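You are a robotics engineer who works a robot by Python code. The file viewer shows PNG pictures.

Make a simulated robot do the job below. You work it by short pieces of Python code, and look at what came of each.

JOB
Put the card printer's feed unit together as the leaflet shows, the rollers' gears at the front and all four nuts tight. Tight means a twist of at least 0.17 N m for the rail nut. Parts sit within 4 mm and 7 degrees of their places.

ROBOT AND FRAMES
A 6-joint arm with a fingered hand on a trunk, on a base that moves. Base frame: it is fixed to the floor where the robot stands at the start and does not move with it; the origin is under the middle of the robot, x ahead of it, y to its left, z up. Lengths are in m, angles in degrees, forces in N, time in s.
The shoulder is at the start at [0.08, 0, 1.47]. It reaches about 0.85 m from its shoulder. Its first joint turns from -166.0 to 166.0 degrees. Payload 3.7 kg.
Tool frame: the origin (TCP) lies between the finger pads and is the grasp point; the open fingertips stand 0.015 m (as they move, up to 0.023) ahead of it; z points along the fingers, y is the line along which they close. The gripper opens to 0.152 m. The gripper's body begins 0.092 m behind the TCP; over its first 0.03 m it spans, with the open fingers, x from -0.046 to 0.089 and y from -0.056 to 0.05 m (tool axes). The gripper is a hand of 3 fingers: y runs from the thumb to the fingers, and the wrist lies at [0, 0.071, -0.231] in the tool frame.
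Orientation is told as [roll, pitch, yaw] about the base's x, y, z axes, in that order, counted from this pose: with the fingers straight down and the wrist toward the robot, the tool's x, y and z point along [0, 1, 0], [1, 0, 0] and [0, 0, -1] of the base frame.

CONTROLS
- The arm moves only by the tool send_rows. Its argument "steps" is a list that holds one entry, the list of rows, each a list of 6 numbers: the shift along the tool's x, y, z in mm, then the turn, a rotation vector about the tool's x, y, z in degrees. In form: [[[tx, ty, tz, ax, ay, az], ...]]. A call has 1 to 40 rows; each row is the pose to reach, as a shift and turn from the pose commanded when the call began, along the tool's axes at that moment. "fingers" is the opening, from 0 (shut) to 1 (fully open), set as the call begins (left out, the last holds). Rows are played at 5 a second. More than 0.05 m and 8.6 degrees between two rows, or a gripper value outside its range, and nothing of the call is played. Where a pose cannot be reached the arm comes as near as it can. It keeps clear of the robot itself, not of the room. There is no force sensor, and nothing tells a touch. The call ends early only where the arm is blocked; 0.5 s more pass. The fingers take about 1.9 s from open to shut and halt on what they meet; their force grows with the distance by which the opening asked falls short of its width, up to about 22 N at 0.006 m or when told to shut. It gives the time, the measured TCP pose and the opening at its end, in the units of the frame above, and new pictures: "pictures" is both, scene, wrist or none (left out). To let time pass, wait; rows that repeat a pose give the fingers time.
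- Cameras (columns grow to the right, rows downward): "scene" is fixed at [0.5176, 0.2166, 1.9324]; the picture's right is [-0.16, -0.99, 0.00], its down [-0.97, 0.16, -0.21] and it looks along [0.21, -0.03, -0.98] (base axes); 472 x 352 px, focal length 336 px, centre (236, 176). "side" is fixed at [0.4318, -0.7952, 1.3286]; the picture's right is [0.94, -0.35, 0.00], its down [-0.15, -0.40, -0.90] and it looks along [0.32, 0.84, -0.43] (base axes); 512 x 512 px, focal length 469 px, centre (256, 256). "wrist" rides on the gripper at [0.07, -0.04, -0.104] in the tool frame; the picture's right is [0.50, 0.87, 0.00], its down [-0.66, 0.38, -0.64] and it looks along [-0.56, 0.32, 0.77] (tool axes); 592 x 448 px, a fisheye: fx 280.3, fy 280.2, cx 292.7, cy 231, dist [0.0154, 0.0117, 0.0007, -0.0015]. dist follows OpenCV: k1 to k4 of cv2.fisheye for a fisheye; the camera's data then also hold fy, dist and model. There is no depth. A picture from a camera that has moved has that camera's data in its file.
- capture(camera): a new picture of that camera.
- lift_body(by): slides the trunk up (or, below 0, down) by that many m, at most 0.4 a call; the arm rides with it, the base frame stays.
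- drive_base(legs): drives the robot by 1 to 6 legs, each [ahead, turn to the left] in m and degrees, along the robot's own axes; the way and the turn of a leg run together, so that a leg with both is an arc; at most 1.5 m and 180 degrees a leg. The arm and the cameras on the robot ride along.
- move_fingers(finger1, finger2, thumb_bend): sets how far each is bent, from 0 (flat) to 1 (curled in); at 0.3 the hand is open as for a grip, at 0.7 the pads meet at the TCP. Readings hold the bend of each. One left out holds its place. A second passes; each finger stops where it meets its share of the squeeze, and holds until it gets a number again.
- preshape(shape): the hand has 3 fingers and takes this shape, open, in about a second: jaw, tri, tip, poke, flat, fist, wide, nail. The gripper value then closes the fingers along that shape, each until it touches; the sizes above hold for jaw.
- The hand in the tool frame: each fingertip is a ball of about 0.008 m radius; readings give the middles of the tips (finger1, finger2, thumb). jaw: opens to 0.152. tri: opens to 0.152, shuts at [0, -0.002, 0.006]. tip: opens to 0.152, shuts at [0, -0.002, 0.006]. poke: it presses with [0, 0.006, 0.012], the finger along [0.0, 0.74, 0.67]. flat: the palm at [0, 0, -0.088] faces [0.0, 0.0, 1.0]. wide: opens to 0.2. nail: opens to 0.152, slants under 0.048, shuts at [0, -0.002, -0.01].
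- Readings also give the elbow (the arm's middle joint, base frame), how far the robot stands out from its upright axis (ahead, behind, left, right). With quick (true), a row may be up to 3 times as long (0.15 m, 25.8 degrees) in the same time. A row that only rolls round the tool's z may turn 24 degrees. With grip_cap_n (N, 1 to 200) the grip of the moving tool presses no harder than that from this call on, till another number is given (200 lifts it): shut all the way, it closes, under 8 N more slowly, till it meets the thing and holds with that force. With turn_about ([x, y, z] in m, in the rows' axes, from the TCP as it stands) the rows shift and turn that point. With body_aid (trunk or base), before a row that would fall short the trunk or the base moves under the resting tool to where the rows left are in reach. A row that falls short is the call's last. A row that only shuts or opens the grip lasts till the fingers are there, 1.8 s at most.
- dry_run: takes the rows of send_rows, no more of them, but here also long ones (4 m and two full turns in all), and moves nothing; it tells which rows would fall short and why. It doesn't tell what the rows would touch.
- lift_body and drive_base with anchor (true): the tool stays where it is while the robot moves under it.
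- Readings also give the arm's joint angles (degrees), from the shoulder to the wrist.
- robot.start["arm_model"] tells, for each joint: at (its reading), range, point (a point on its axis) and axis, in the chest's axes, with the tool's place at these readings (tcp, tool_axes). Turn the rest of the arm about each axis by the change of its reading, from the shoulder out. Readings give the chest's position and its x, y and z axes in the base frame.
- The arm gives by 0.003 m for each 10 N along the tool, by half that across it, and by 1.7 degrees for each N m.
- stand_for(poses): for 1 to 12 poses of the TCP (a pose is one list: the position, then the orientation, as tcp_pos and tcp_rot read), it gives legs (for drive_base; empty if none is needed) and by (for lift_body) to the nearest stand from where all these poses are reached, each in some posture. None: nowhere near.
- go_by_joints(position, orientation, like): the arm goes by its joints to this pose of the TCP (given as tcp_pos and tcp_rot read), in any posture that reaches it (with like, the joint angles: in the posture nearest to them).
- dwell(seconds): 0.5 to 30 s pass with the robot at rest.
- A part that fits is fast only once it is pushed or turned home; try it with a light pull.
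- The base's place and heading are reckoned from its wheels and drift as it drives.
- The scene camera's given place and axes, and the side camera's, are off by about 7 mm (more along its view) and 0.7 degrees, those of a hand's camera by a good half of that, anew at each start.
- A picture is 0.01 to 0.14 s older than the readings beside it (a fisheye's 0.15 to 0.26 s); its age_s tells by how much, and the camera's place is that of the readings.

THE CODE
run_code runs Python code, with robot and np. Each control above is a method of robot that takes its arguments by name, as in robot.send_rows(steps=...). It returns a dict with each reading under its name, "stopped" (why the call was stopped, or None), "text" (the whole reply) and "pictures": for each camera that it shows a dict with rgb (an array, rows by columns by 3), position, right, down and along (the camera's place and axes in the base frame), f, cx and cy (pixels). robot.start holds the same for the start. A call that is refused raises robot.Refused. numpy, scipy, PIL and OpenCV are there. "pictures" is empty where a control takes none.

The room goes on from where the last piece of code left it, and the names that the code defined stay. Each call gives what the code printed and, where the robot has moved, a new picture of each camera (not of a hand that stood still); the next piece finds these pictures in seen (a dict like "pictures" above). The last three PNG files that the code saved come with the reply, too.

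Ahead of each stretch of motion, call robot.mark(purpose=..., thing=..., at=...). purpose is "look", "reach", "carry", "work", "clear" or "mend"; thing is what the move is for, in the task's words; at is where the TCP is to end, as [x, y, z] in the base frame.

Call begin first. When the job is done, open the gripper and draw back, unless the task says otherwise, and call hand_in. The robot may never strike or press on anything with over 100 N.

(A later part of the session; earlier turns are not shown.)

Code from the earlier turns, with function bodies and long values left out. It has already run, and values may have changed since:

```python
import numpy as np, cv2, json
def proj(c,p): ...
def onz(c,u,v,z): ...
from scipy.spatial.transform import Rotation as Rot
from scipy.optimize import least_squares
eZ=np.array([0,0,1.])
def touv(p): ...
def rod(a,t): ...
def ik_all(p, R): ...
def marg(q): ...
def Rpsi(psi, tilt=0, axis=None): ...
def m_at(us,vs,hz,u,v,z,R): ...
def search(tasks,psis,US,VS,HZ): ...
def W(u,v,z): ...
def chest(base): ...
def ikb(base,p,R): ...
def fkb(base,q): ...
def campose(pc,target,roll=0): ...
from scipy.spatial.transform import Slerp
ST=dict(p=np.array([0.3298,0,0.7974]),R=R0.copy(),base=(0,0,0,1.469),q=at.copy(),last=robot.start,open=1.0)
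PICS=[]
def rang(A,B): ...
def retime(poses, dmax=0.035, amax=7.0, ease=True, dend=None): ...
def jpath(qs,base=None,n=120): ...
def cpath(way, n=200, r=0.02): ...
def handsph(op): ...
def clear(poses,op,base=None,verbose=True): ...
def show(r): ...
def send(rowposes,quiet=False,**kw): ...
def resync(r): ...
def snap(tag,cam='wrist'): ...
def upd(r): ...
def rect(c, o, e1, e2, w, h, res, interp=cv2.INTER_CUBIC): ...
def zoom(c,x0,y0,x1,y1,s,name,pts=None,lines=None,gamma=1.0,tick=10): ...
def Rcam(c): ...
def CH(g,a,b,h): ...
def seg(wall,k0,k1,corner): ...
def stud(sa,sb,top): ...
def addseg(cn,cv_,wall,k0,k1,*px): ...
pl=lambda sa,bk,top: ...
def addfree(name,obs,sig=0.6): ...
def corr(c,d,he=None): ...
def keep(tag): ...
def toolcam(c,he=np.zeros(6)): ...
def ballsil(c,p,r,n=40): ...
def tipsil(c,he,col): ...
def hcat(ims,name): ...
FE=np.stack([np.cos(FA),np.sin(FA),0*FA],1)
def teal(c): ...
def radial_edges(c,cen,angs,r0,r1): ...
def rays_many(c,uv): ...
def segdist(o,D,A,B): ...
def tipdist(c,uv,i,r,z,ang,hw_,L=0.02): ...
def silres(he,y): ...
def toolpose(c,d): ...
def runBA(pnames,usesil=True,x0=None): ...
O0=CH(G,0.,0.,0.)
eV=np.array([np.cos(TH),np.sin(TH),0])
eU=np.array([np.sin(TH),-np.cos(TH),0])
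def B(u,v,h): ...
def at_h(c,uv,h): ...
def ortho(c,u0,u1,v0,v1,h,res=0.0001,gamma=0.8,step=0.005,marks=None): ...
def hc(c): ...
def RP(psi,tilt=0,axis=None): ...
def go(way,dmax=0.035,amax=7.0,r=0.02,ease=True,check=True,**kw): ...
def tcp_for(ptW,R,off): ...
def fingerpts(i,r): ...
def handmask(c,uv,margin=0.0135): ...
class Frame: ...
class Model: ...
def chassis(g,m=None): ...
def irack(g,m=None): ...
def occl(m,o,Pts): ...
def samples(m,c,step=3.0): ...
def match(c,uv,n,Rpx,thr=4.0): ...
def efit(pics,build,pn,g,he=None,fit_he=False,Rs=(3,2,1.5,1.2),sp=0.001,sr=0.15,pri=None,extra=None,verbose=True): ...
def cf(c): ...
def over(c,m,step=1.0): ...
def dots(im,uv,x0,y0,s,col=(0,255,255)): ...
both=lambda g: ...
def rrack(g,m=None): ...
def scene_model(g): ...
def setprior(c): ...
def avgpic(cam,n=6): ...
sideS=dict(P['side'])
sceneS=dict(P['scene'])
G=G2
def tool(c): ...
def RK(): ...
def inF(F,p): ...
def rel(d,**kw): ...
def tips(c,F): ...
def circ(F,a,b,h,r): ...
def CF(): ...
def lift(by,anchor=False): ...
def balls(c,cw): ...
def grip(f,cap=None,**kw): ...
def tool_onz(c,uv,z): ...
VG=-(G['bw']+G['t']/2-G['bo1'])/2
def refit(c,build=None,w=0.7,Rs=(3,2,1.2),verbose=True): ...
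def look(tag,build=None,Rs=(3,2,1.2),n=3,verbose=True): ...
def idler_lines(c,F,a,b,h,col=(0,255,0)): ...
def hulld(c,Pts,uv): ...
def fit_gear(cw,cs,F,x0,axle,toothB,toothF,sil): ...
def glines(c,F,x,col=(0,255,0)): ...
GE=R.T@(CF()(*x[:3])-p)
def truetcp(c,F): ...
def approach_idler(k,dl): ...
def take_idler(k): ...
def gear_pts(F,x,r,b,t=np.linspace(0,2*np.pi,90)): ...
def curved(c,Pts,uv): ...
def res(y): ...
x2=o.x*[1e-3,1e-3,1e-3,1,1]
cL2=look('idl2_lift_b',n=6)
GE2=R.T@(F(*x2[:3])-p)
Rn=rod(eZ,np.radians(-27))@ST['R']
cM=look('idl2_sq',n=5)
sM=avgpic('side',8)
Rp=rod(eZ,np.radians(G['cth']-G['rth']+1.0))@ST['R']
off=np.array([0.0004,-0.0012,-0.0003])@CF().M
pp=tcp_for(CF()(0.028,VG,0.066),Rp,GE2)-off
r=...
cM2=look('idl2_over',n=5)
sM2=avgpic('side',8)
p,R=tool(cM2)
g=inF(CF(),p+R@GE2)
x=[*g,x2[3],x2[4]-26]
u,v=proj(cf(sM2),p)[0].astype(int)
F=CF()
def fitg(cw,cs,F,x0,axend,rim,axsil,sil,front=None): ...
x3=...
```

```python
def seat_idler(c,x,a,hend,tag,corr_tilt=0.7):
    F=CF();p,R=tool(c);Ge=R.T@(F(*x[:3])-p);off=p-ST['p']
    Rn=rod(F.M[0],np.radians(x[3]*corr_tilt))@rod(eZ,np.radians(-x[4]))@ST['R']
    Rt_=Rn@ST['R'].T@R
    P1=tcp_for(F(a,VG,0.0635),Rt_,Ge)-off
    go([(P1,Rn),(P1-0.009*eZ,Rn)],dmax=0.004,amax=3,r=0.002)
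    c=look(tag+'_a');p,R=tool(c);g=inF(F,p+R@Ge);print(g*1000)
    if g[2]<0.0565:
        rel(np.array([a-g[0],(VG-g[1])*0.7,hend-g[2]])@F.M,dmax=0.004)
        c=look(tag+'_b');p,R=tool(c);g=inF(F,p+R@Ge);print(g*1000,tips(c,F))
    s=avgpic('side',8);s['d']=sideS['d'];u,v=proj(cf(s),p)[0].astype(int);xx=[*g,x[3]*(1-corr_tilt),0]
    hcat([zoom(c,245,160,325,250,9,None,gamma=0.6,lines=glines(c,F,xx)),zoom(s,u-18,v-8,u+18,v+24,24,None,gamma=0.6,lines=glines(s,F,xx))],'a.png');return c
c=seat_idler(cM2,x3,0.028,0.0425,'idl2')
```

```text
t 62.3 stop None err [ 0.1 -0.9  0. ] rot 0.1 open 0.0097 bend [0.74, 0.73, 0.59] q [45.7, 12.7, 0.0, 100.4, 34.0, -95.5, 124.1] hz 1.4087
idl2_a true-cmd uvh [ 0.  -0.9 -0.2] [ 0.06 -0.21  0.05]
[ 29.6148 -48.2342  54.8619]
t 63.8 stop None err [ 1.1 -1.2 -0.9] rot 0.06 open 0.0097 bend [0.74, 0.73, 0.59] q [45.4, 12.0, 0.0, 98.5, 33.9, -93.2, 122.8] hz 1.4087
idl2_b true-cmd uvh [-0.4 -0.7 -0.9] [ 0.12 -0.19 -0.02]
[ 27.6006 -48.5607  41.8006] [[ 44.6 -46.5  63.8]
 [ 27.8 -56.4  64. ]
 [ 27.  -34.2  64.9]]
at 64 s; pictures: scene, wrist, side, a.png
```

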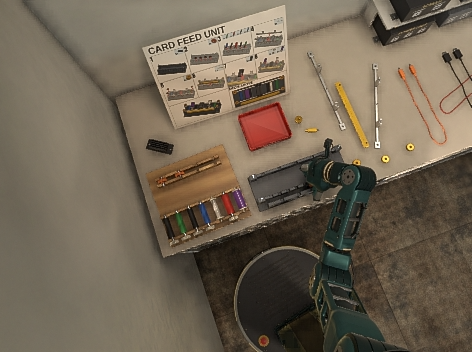

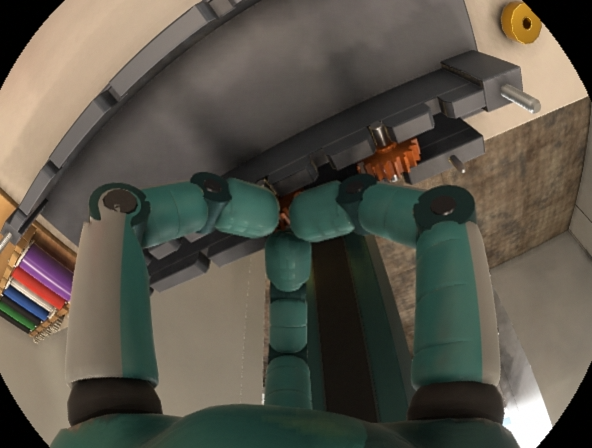

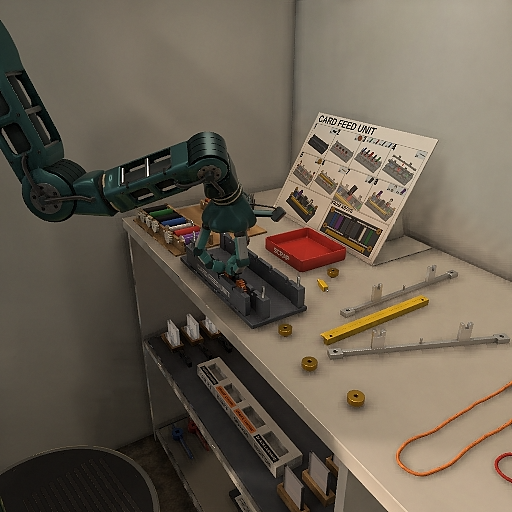

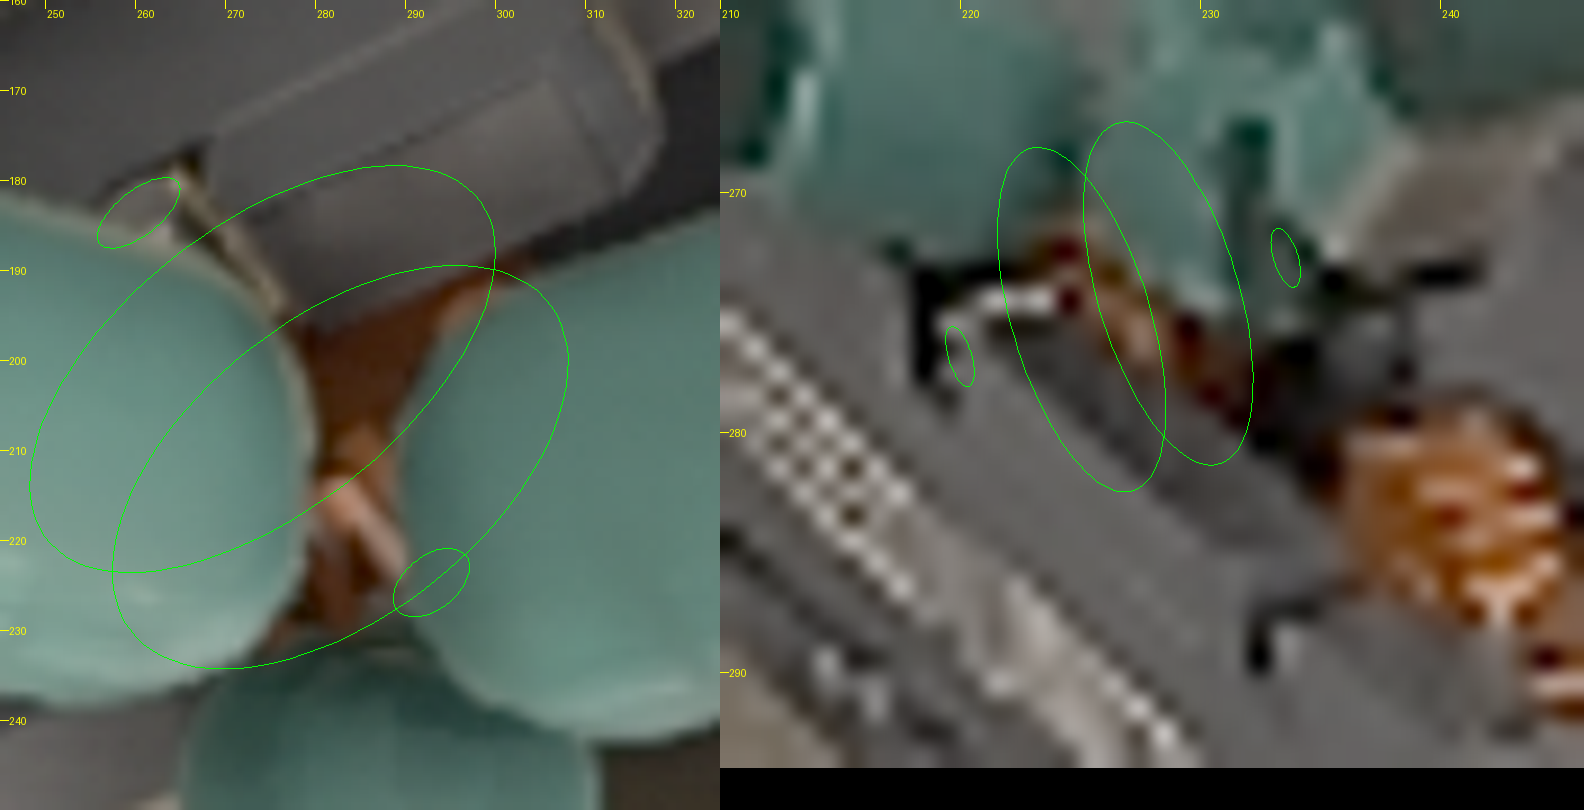

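```python
def release_idler(k):
    a=0.084-0.056*k
    robot.mark(purpose='clear',thing='idler gear %d'%(k+1),at=(ST['p']+0.03*eZ).tolist())
    grip(0.16)
    go([(ST['p']+0.012*eZ,ST['R']),(CF()(a-0.008,-0.04,0.083),RP(-128))],dmax=0.014,r=0.006)
    c=look('idl%d_done'%(k+1));return c,zoom(c,250,120,350,220,7,None,gamma=0.6,lines=glines(c,CF(),[a,VG,0.0407,0]))
cD,imD=release_idler(1)
def approach_idler(k,dl,da=0):
    a=-0.06*k+da;Rg=RP(-120+G['rth'])
    robot.mark(purpose='reach',thing='idler gear %d'%(k+1),at=RK()(a,0.005,0.025).tolist())
    top=RK()(a+0.001,0.0065,0.038+dl)
    via=RK()(a+0.02,-0.008,0.088)
    go([(B(-0.14,0.07,0.09),Rg),(via,Rg),(top,Rg)],dmax=0.035,r=0.03)
    if dl: lift(-dl)
    c=look('idl%d_low'%(k+1));t=truetcp(c,RK());print(t*1000);return c
c=approach_idler(2,0.024)
hcat([imD,zoom(c,240,150,340,250,7,None,gamma=0.7,lines=glines(c,RK(),[-0.12,0,0.0196,0]))],'a.png')
```

```text
t 65.0 stop None err [ 1.2 -1.3 -0.7] rot 0.1 open 0.0238 bend [0.7, 0.7, 0.55] q [45.4, 12.0, 0.0, 98.5, 33.9, -93.2, 122.8] hz 1.4087
[[0.0184, 0.0095, -0.0102], [-0.0171, 0.0095, -0.0104], [0.0, -0.0205, -0.0098]]
t 66.7 stop None err [-1.4 -1.3 -0.9] rot 0.31 open 0.0243 bend [0.7, 0.7, 0.55] q [45.4, 15.1, 0.0, 99.6, 42.4, -106.7, 108.7] hz 1.4087
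idl2_done true-cmd uvh [-1.2 -0.7 -1.1] [-0.14  0.13  0.07]
t 70.1 stop None err [ 0.5 -1.2  1.6] rot 0.14 open 0.0244 bend [0.7, 0.7, 0.55] q [-7.4, 44.9, 0.0, 42.9, 31.2, -60.7, 126.7] hz 1.4087
t 71.1 stop None err [ 1.2 -1.3  1.1] rot 0.22 open 0.0244 bend [0.7, 0.7, 0.55] q [-7.4, 44.8, 0.0, 43.0, 31.2, -60.8, 126.7] hz 1.3842
idl3_low true-cmd uvh [-1.9 -0.4 -0.9] [0.01 0.06 0.15]
[-120.8906    6.2054   37.0795]
at 71 s; pictures: scene, wrist, side, a.png
```

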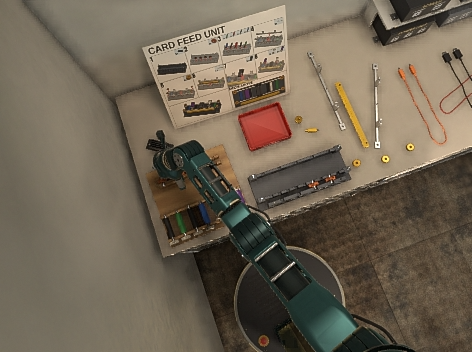

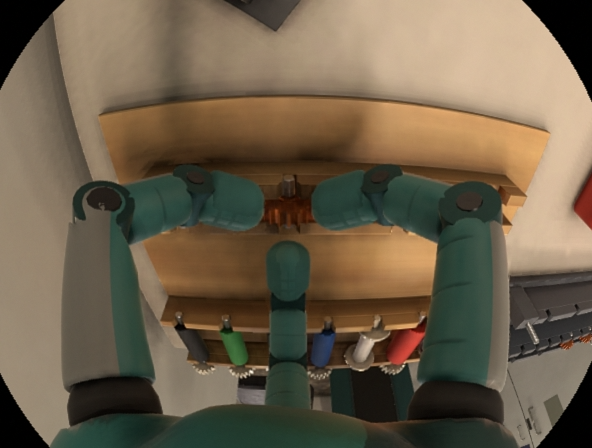

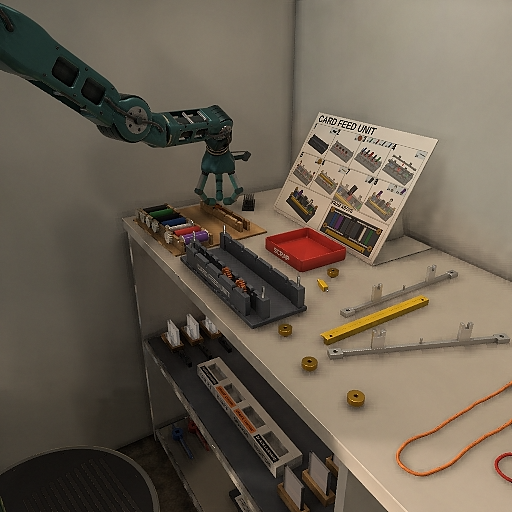

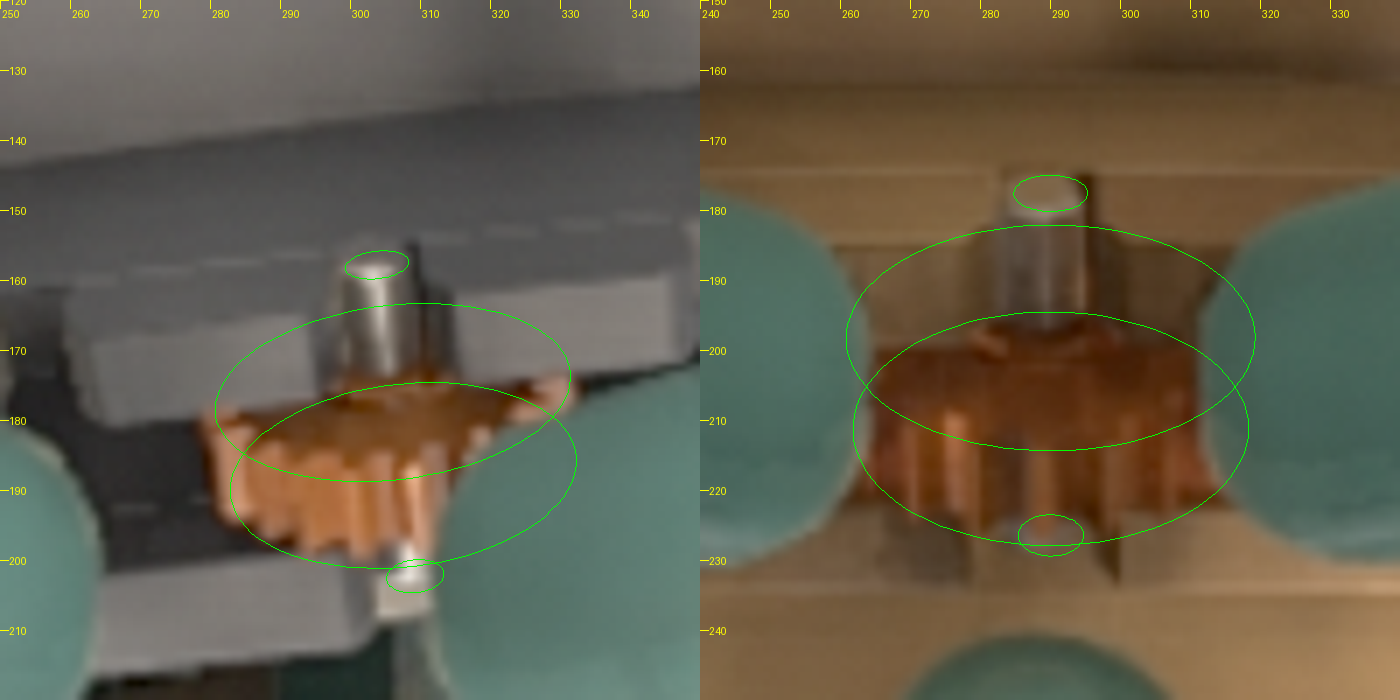

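```python
def down_idler(c,k,da):
    t=truetcp(c,RK());d=np.array([t[0]+da,0.005,0.0238])-t
    go([(ST['p']+np.array([d[0],d[1],-0.003])@RK().M,ST['R']),(ST['p']+d@RK().M,ST['R'])],dmax=0.005,r=0.002)
    c=look('idl%d_touch'%(k+1));print(tips(c,RK()));return c
c=down_idler(c,2,0.0006)
r=grip(0,5)
r=send([(ST['p']+0.0008*eZ,ST['R']),(ST['p']+0.0016*eZ,ST['R']),(ST['p']+0.0024*eZ,ST['R']),(ST['p']+0.003*eZ,ST['R'])]);print(r['fingertips'])
cS=look('idl3_shut');print(tips(cS,RK()))
hcat([zoom(k,240,160,340,270,7,None,gamma=0.7) for k in (c,cS)],'a.png')
```

```text
t 72.3 stop None err [0.6 0.4 0.4] rot 0.22 open 0.0243 bend [0.7, 0.7, 0.55] q [-7.4, 45.2, 0.0, 39.4, 32.2, -58.0, 124.7] hz 1.3842
idl3_touch true-cmd uvh [-1.5 -1.3  0. ] [-0.03  0.01  0.15]
[[-101.8   14.4   35.6]
 [-120.2  -15.5   35.1]
 [-137.7   14.2   34.5]]
t 73.0 stop None err [ 1.7 -0.5  2.4] rot 0.31 open 0.0112 bend [0.72, 0.72, 0.6] q [-7.4, 45.2, 0.0, 39.6, 32.2, -58.0, 124.7] hz 1.3842
[[0.0132, 0.0078, -0.01], [-0.0122, 0.0068, -0.0087], [0.0, -0.0141, -0.0092]]
t 73.9 stop None err [ 1.9 -1.1 -0.7] rot 0.34 open 0.0124 bend [0.73, 0.73, 0.59] q [-7.3, 44.9, 0.0, 40.3, 32.0, -58.5, 125.1] hz 1.3841
[[0.0119, 0.0071, -0.0105], [-0.0122, 0.0069, -0.0099], [-0.0007, -0.0137, -0.0113]]
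idl3_shut true-cmd uvh [-0.8 -1.  -2.2] [0.11 0.05 0.11]
[[-107.1   11.1   36. ]
 [-119.3   -9.7   35.3]
 [-131.4   10.6   36.8]]
at 74 s; pictures: scene, wrist, side, a.png
```

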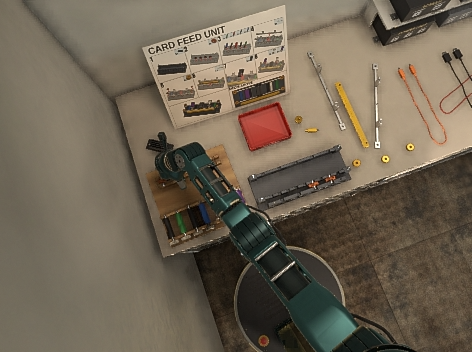

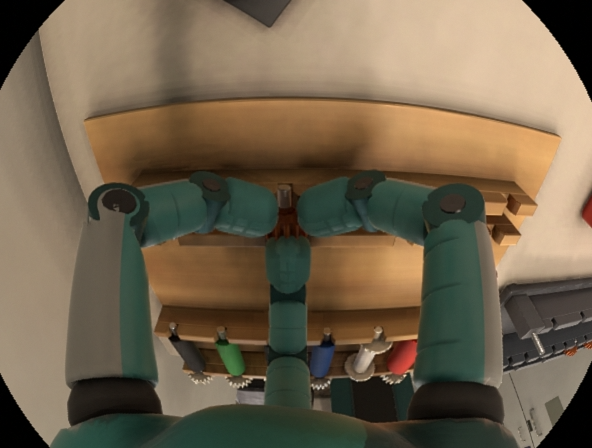

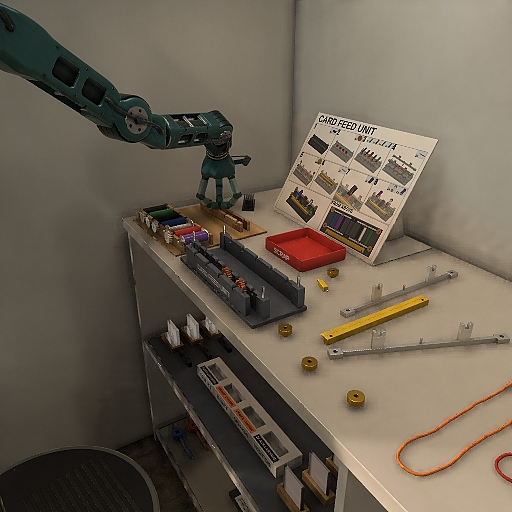

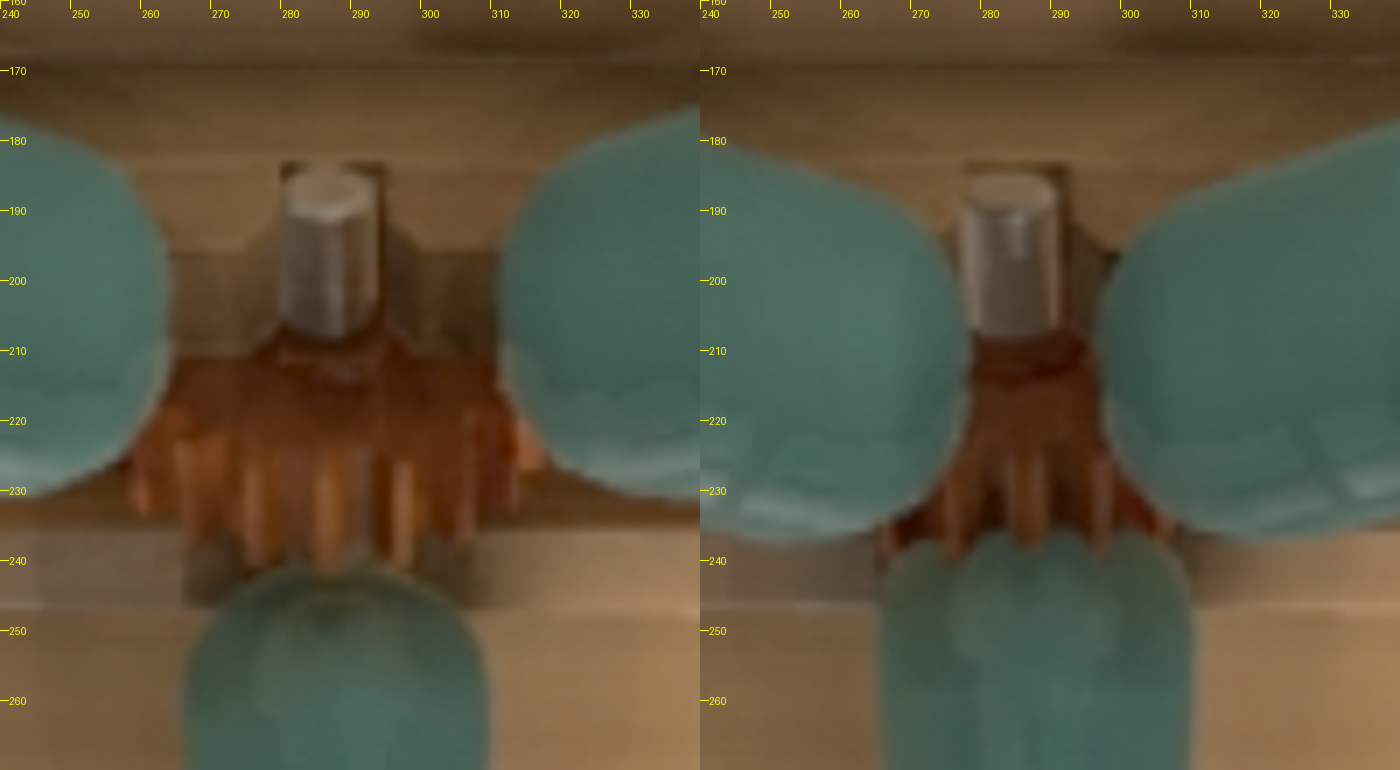

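```python
robot.mark(purpose='carry',thing='idler gear 3',at=CF()(-0.028,-0.044,0.047).tolist())
p0=ST['p'].copy();M=RK().M
rows=[(p0+np.array(d)@M,ST['R']) for d in [(-0.0009,0,0),(-0.0014,0,0.0003),(-0.0014,0,0.001),(-0.0013,0,0.003),(-0.0012,0,0.007),(-0.001,0,0.013),(-0.001,0,0.02),(-0.001,0,0.027),(-0.001,0,0.031)]]
r=send(rows);print(r['fingertips'])
def hang(tag,F,Ge,ti=12,yw=0):
    c=look(tag);s=avgpic('side',8);s['d']=sideS['d']
    p,R=tool(c);g=inF(F,p+R@Ge);x=[*g,ti,yw];u,v=proj(cf(s),p)[0].astype(int);print(g*1000)
    hcat([zoom(c,255,165,320,255,9,None,gamma=0.6,lines=glines(c,F,x)),zoom(s,u-17,v-12,u+17,v+20,25,None,gamma=0.6,lines=glines(s,F,x))],'a.png');return c,s,x
cL,sL,x=hang('idl3_lift',RK(),GE)
```

```text
t 76.0 stop None err [ 0.5 -0.6 -0.7] rot 0.33 open 0.0094 bend [0.74, 0.73, 0.59] q [-7.5, 43.6, 0.0, 50.0, 29.8, -65.6, 130.0] hz 1.3842
[[0.0099, 0.0063, -0.0111], [-0.0115, 0.0065, -0.0101], [-0.0001, -0.0139, -0.0092]]
idl3_lift true-cmd uvh [-1.3 -0.9 -3.1] [ 0.04  0.17 -0.02]
[-120.9797   -3.291    51.3603]
at 76 s; pictures: scene, wrist, side, a.png
```

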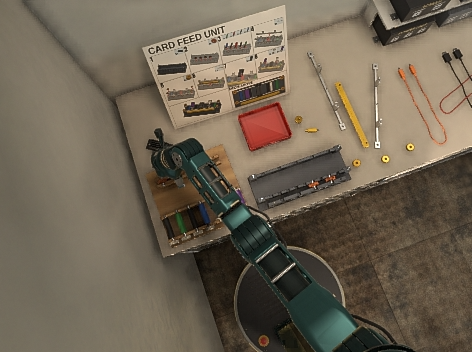

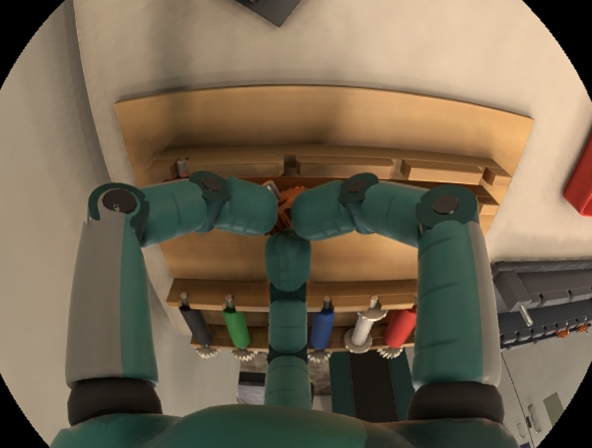

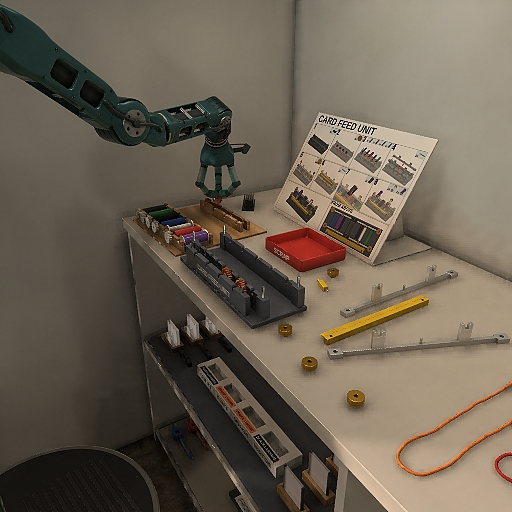

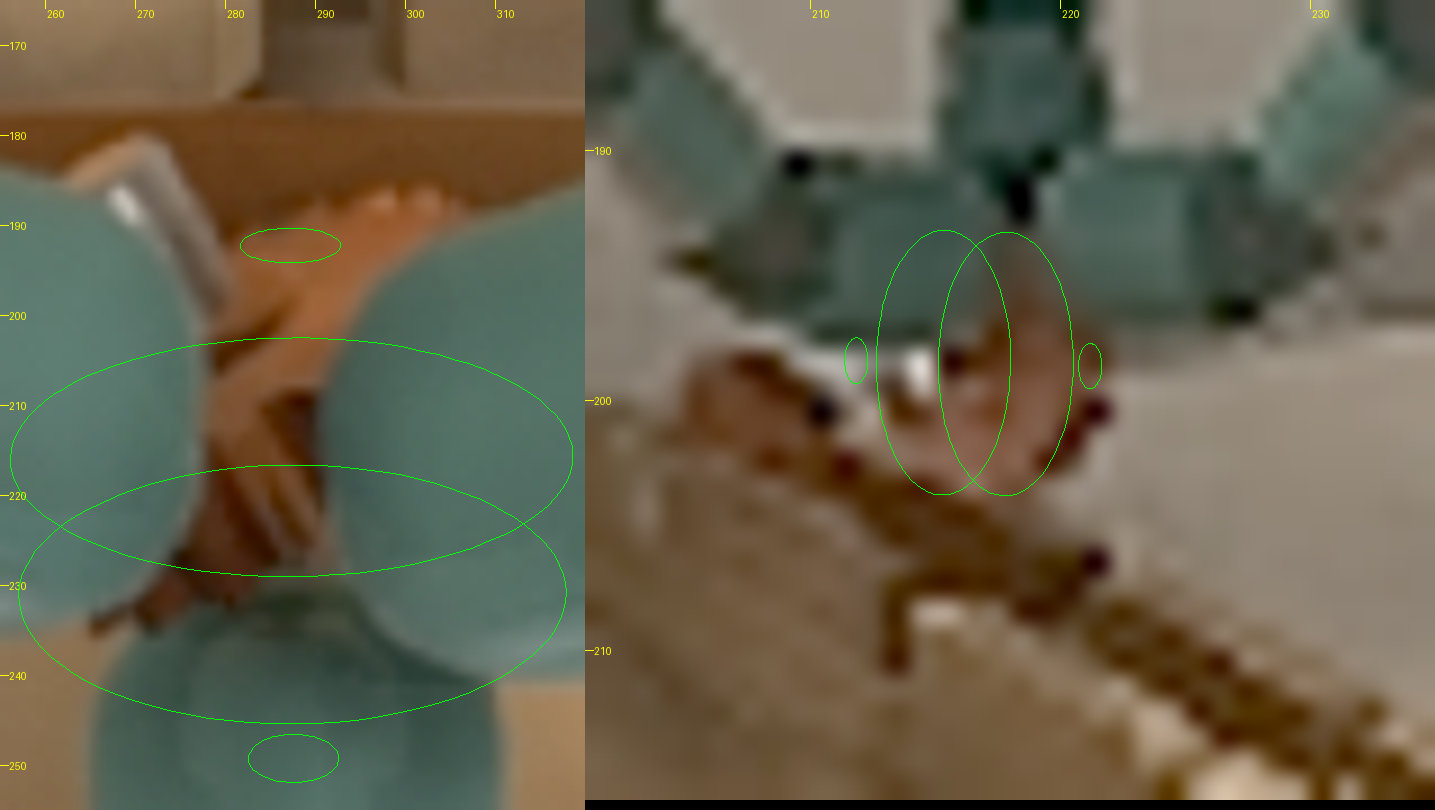

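```python
x4=fitg(cL,sL,RK(),[-0.123,0,0.048,10,22],(266.5,183.5),[(283,189.5),(289,187),(294,186),(299,185.5),(303,186),(307,188),(284,209),(279,213.5)],[(272.5,181),(277,188.5),(281,196)],[(222,198),(221.5,201),(220,203),(218,204),(215,203.3),(213,201.5)],(214.3,198.7))
u,v=217,196
hcat([zoom(cL,245,165,320,245,9,None,gamma=0.6,lines=glines(cL,RK(),x4)),zoom(sL,u-17,v-10,u+17,v+18,25,None,gamma=0.6,lines=glines(sL,RK(),x4))],'a.png')
p,R=tool(cL);GE3=R.T@(RK()(*x4[:3])-p);print(GE3*1000)
```

```text
[-123.8921    1.9055   48.2719   11.8461   27.5264] [-0.7 -1.4 -0.6 -1.  -0.4 -0.1  0.3 -1.5  1.9 -0.3  0.5  0.  -1.3  1.8  2.4  1.7  0.4  0.4 -0.6  0.7  1.1]
[-3.7717 -1.4794  7.3107]
at 76 s; pictures: a.png
```

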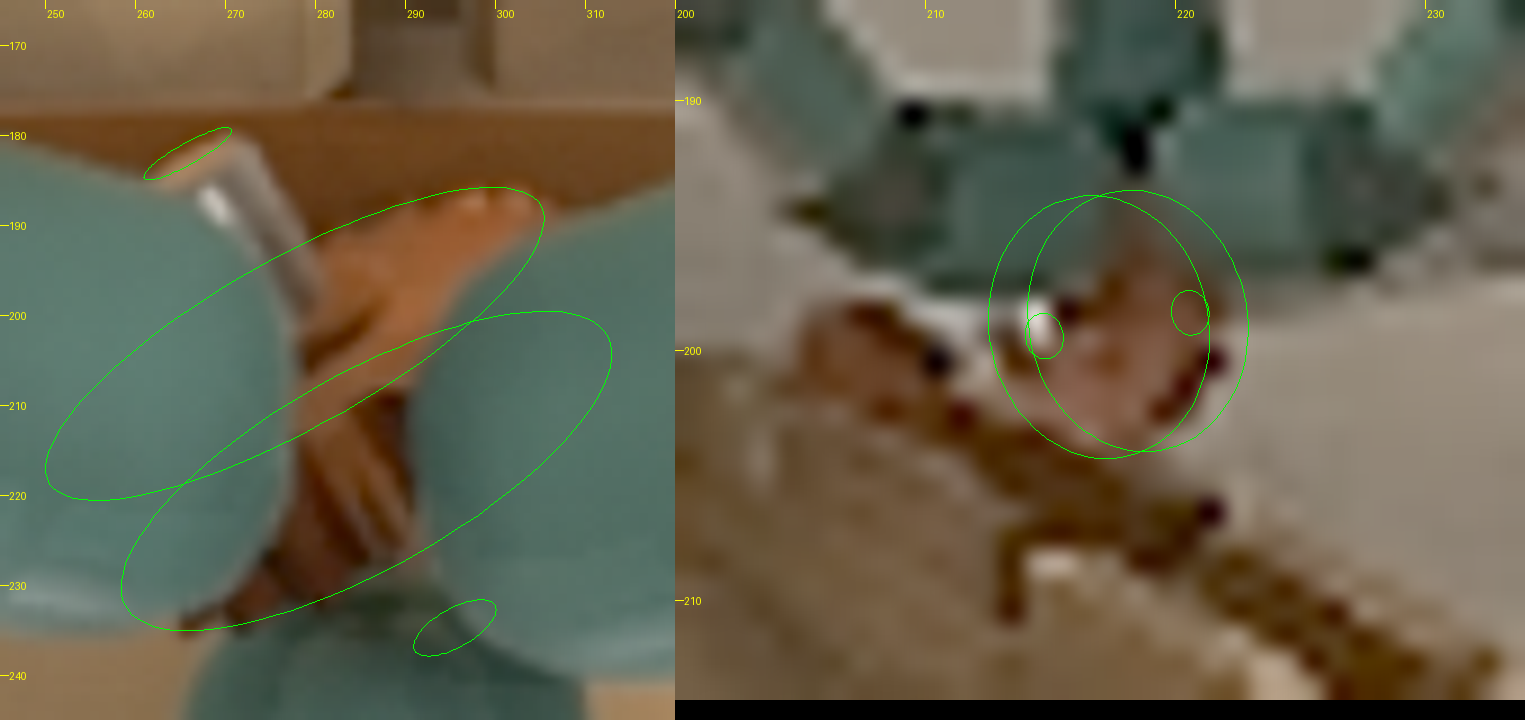

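```python
def carry_idler(c,x,k):
    a=0.084-0.056*k;F=CF();p,R=tool(c);Ge=R.T@(RK()(*x[:3])-p)
    Rn=rod(F.M[0],np.radians(x[3]))@rod(eZ,np.radians(G['cth']-G['rth']-x[4]))@ST['R']
    off=np.array([-0.001,-0.0012,-0.0008])@F.M
    pp=tcp_for(F(a,VG,0.066),Rn,Ge)-off
    Rm=Slerp([0,1],Rot.from_matrix([ST['R'],Rn]))(0.5).as_matrix()
    way=[(ST['p']+0.025*eZ+0.008*eU,ST['R']),(B(-0.2,0.03,0.096),Rm),(pp+0.022*eZ-0.025*eU+0.01*eV,Rn),(pp,Rn)]
    r=go(way,dmax=0.02,amax=4,r=0.03);print(r['fingertips'])
    return hang('idl%d_over'%(k+1),F,Ge,0,0)
cO,sO,x=carry_idler(cL,x4,2)
```

```text
t 81.1 stop None err [ 1.3 -0.5 -0.1] rot 0.15 open 0.0093 bend [0.74, 0.73, 0.59] q [43.3, 0.5, 0.0, 118.6, 41.5, -88.0, 123.2] hz 1.3842
[[0.0099, 0.0063, -0.0111], [-0.0115, 0.0065, -0.0101], [-0.0001, -0.0139, -0.0092]]
idl3_over true-cmd uvh [ 0.1 -0.8 -0.3] [-0.02 -0.04 -0.16]
[-26.9119 -48.625   66.4816]
at 81 s; pictures: scene, wrist, side, a.png
```

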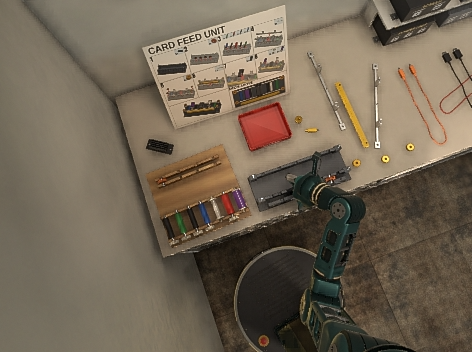

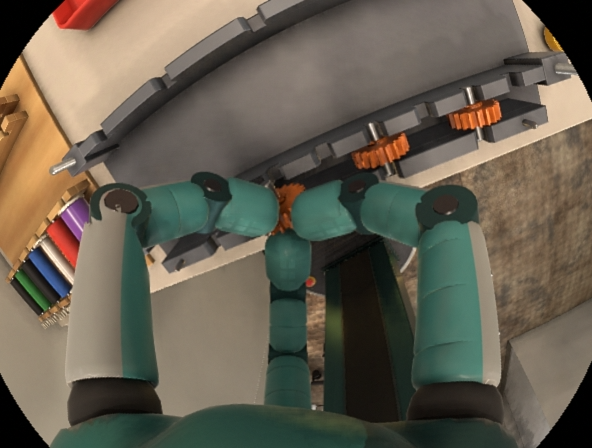

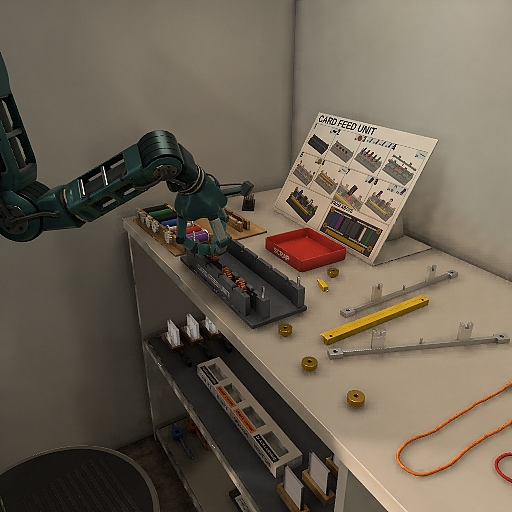

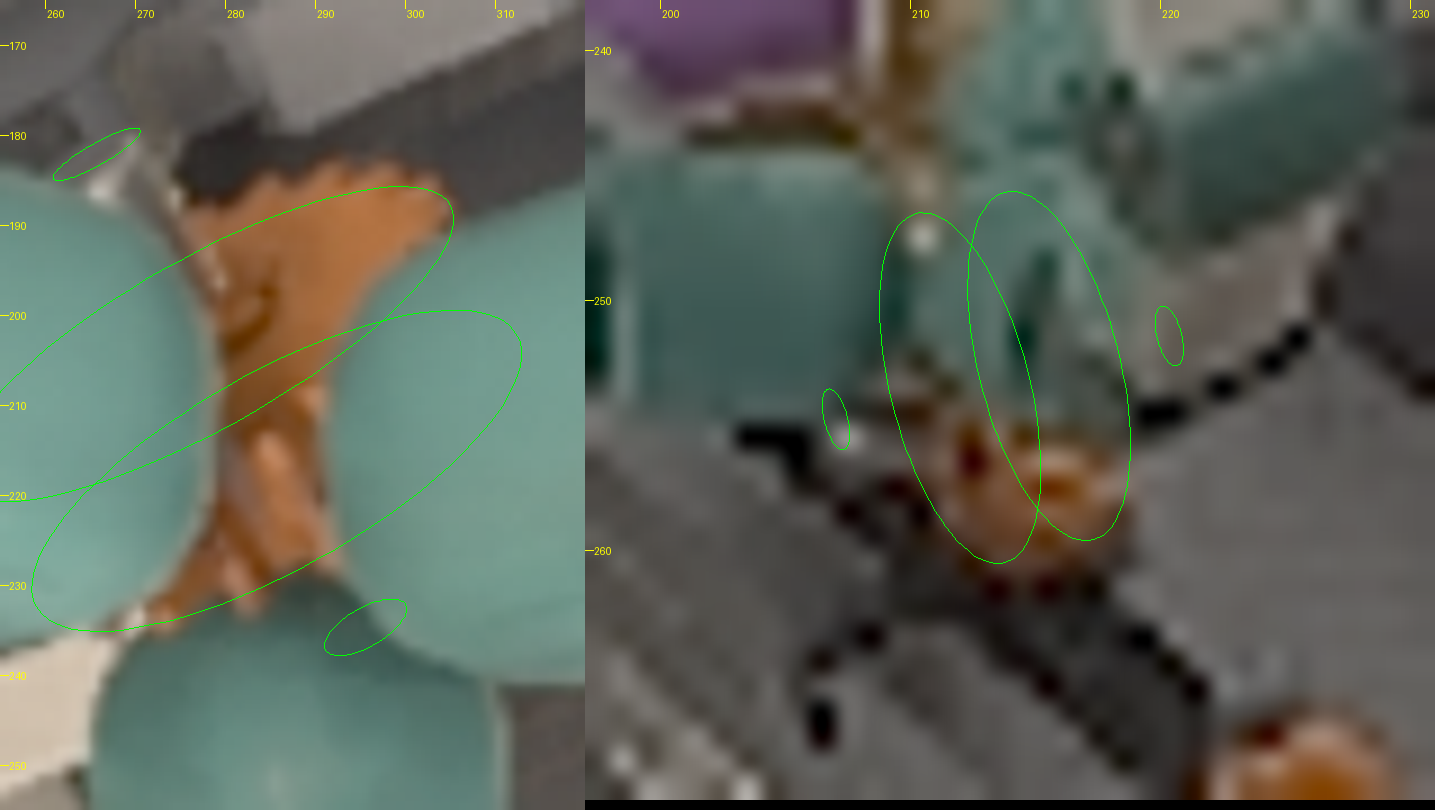

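```python
x5=fitg(cO,sO,CF(),x,(266.5,184),[(279,187.5),(285,184),(291,182.7),(296.5,182.7),(301.5,184),(305,187.5),(284.5,212),(289,209)],[(271.5,180.5),(275.5,187),(280,196)],[(218.7,257.5),(218,260),(216,261.5),(213.3,261.7),(211,259.5),(210,256)],(207.5,255.5))
hcat([zoom(cO,255,170,320,245,9,None,gamma=0.6,lines=glines(cO,CF(),x5)),zoom(sO,197,240,231,268,24,None,gamma=0.6,lines=glines(sO,CF(),x5))],'b.png')
if abs(x5[3])<12 and abs(x5[4])<8:
    c=seat_idler(cO,x5,-0.028,0.0428,'idl3',0.85)
```

```text
[-27.6638 -48.9572  63.1635  -6.5864   0.3527] [-1.2 -1.5  0.2 -1.2 -0.7  0.2  0.8 -0.1  0.6  0.5  0.3  0.3 -1.  -0.2  0.4 -1.1 -0.3 -0.7  1.  -0.8  2.1]
t 82.8 stop None err [-1.2 -0.1  0.3] rot 0.4 open 0.0093 bend [0.74, 0.73, 0.59] q [40.8, 3.1, 0.0, 115.6, 37.5, -90.7, 127.0] hz 1.3842
idl3_a true-cmd uvh [-1.6 -1.8 -0.6] [-0.11  0.1  -0.25]
[-29.7422 -50.0647  54.2473]
t 84.3 stop None err [ 0.9 -0.8 -1.4] rot 0.4 open 0.0094 bend [0.74, 0.73, 0.59] q [41.1, 2.9, 0.0, 113.1, 37.6, -88.6, 125.0] hz 1.3842
idl3_b true-cmd uvh [-0.7 -0.9 -1. ] [-0.13  0.08 -0.24]
[-27.0438 -48.4716  42.3338] [[-10.6 -49.2  64. ]
 [-28.6 -60.5  61.8]
 [-29.7 -37.2  63.3]]
at 84 s; pictures: scene, wrist, side, b.png, a.png
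```

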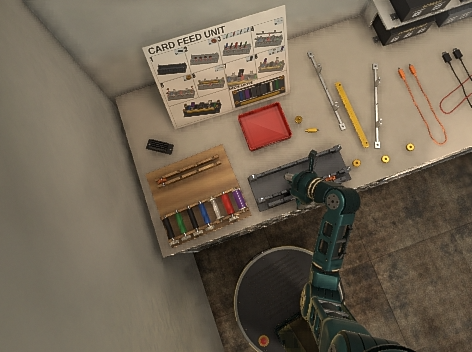

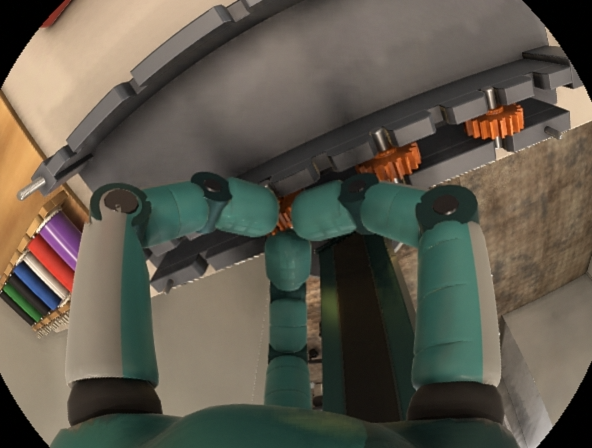

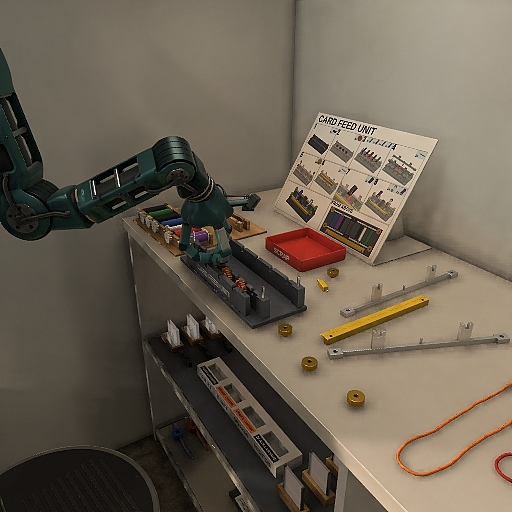

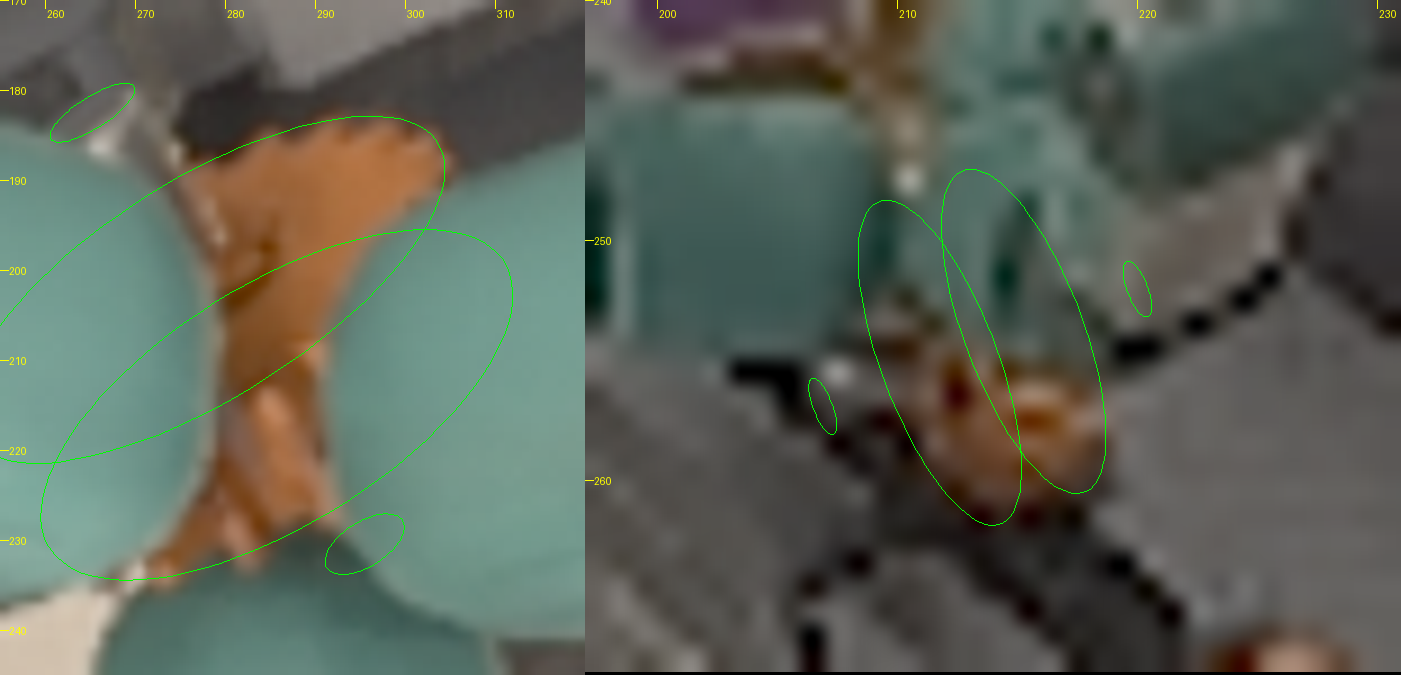

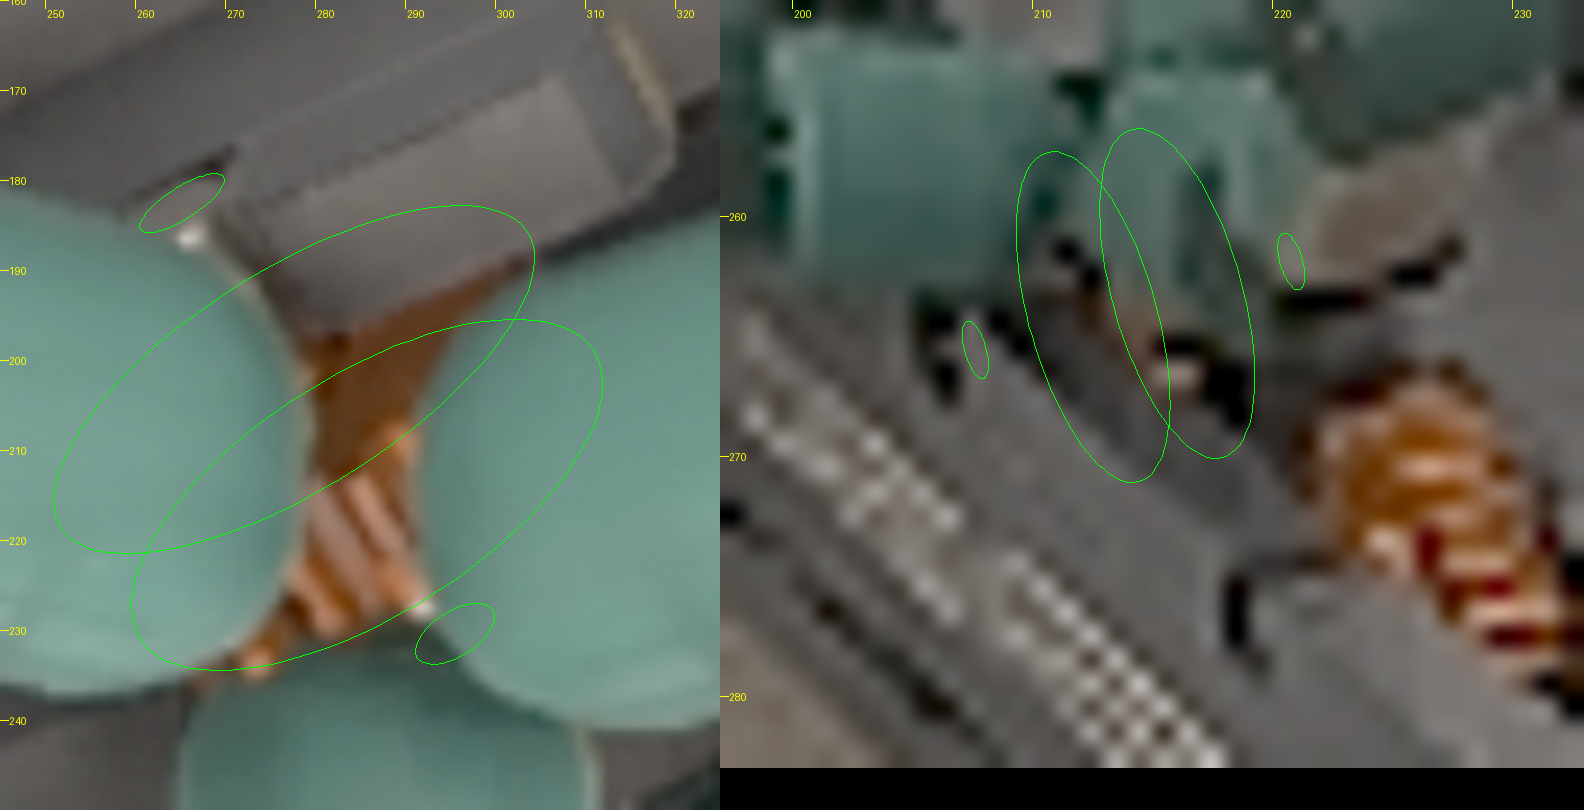

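```python
sceneS['d']=sceneS['d']
for uv in [(194,256),(222,350),(208,304)]: print('floor-wall',touv(onz(cf(sceneS),*uv,0)))
for uv in [(164,257),(115,97)]: print('bench',touv(onz(cf(sceneS),*uv,O0[2])))
cI=[k for k in PICS if k['tag']=='idl3_low'][0]
ortho(cf(cI),-0.56,-0.42,0.10,0.32,0.0,res=0.0003,step=0.01,gamma=1.2).save('a.png')
for ps in (-138,-142,-146):
    print(ps,ikb(ST['base'],RK()(-0.172,0,0.024),RP(ps)))
```

```text
floor-wall [-0.5206 -0.1118 -0.8538]
floor-wall [-0.5324 -0.6255 -0.8538]
floor-wall [-0.5283 -0.3807 -0.8538]
bench [-0.4942 -0.0994  0.    ]
bench [-0.4952  0.4791  0.    ]
-138 [-15.4505  45.1446   0.      39.1341  14.2316 -46.2898 157.6357]
-142 [-15.9755  44.711    0.      40.016   10.3242 -45.7696 163.885 ]
-146 [-16.5102  44.4256   0.      40.5945   6.3063 -45.4064 170.2021]
at 84 s; pictures: a.png
```

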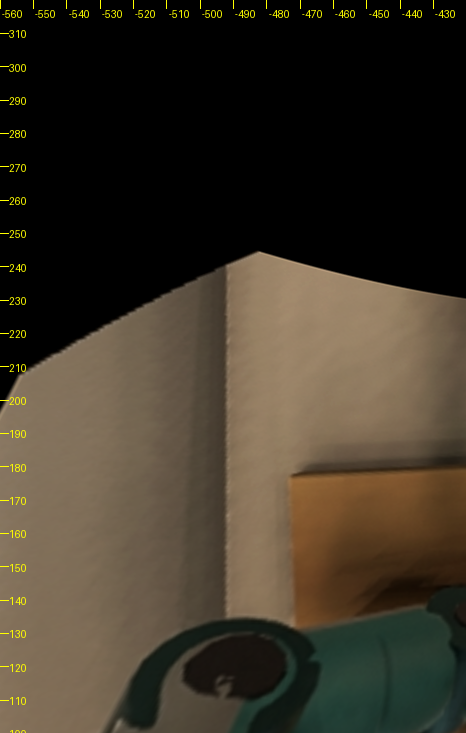

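```python
cD,imD=release_idler(2)
Rg=RP(-143);GP=-FE[0]*0.0072
tg=tcp_for(RK()(-0.18,0,0.0238),Rg,GP)
robot.mark(purpose='reach',thing='idler gear 4',at=tg.tolist())
off=np.array([-0.0012,-0.001,-0.0007])@RK().M
go([(B(-0.14,0.0,0.092),RP(-135)),(tg+0.045*eZ+0.03*eU-0.012*eV,Rg),(tg+0.028*eZ-off,Rg),(tg+0.015*eZ-off,Rg)],dmax=lambda p:0.035 if touv(p)[2]>0.06 else 0.012,r=0.03)
c=look('idl4_low');p,R=tool(c);print(inF(RK(),p+R@GP)*1000,tips(c,RK()))
hcat([imD,zoom(c,235,150,335,250,7,None,gamma=0.7,lines=glines(c,RK(),[-0.18,0,0.0196,0]))],'a.png')
```

```text
t 85.4 stop None err [ 0.9 -0.8 -1.3] rot 0.4 open 0.0227 bend [0.7, 0.7, 0.55] q [41.1, 2.9, 0.0, 113.1, 37.6, -88.6, 125.0] hz 1.3842
[[0.0169, 0.0104, -0.0101], [-0.0168, 0.0095, -0.0088], [-0.0001, -0.0195, -0.0104]]
t 87.1 stop None err [ 0.3  0.4 -0. ] rot 0.13 open 0.0232 bend [0.7, 0.7, 0.55] q [37.7, 12.1, 0.0, 109.6, 41.5, -107.5, 119.0] hz 1.3842
idl3_done true-cmd uvh [ 0.1 -0.5 -0.8] [-0.19 -0.07  0.02]
t 90.5 stop None err [ 0.2 -0.4  1.1] rot 0.19 open 0.0232 bend [0.7, 0.7, 0.55] q [-16.1, 44.3, 0.0, 44.3, 8.8, -49.4, 166.1] hz 1.3842
idl4_low true-cmd uvh [-0.7 -0.7  1. ] [-0.06 -0.13  0.14]
[-179.5612    0.3219   40.4409] [[-152.6    2.    50.6]
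 [-181.4  -17.4   49.7]
 [-183.6   16.9   50.8]]
at 91 s; pictures: scene, wrist, side, a.png
```

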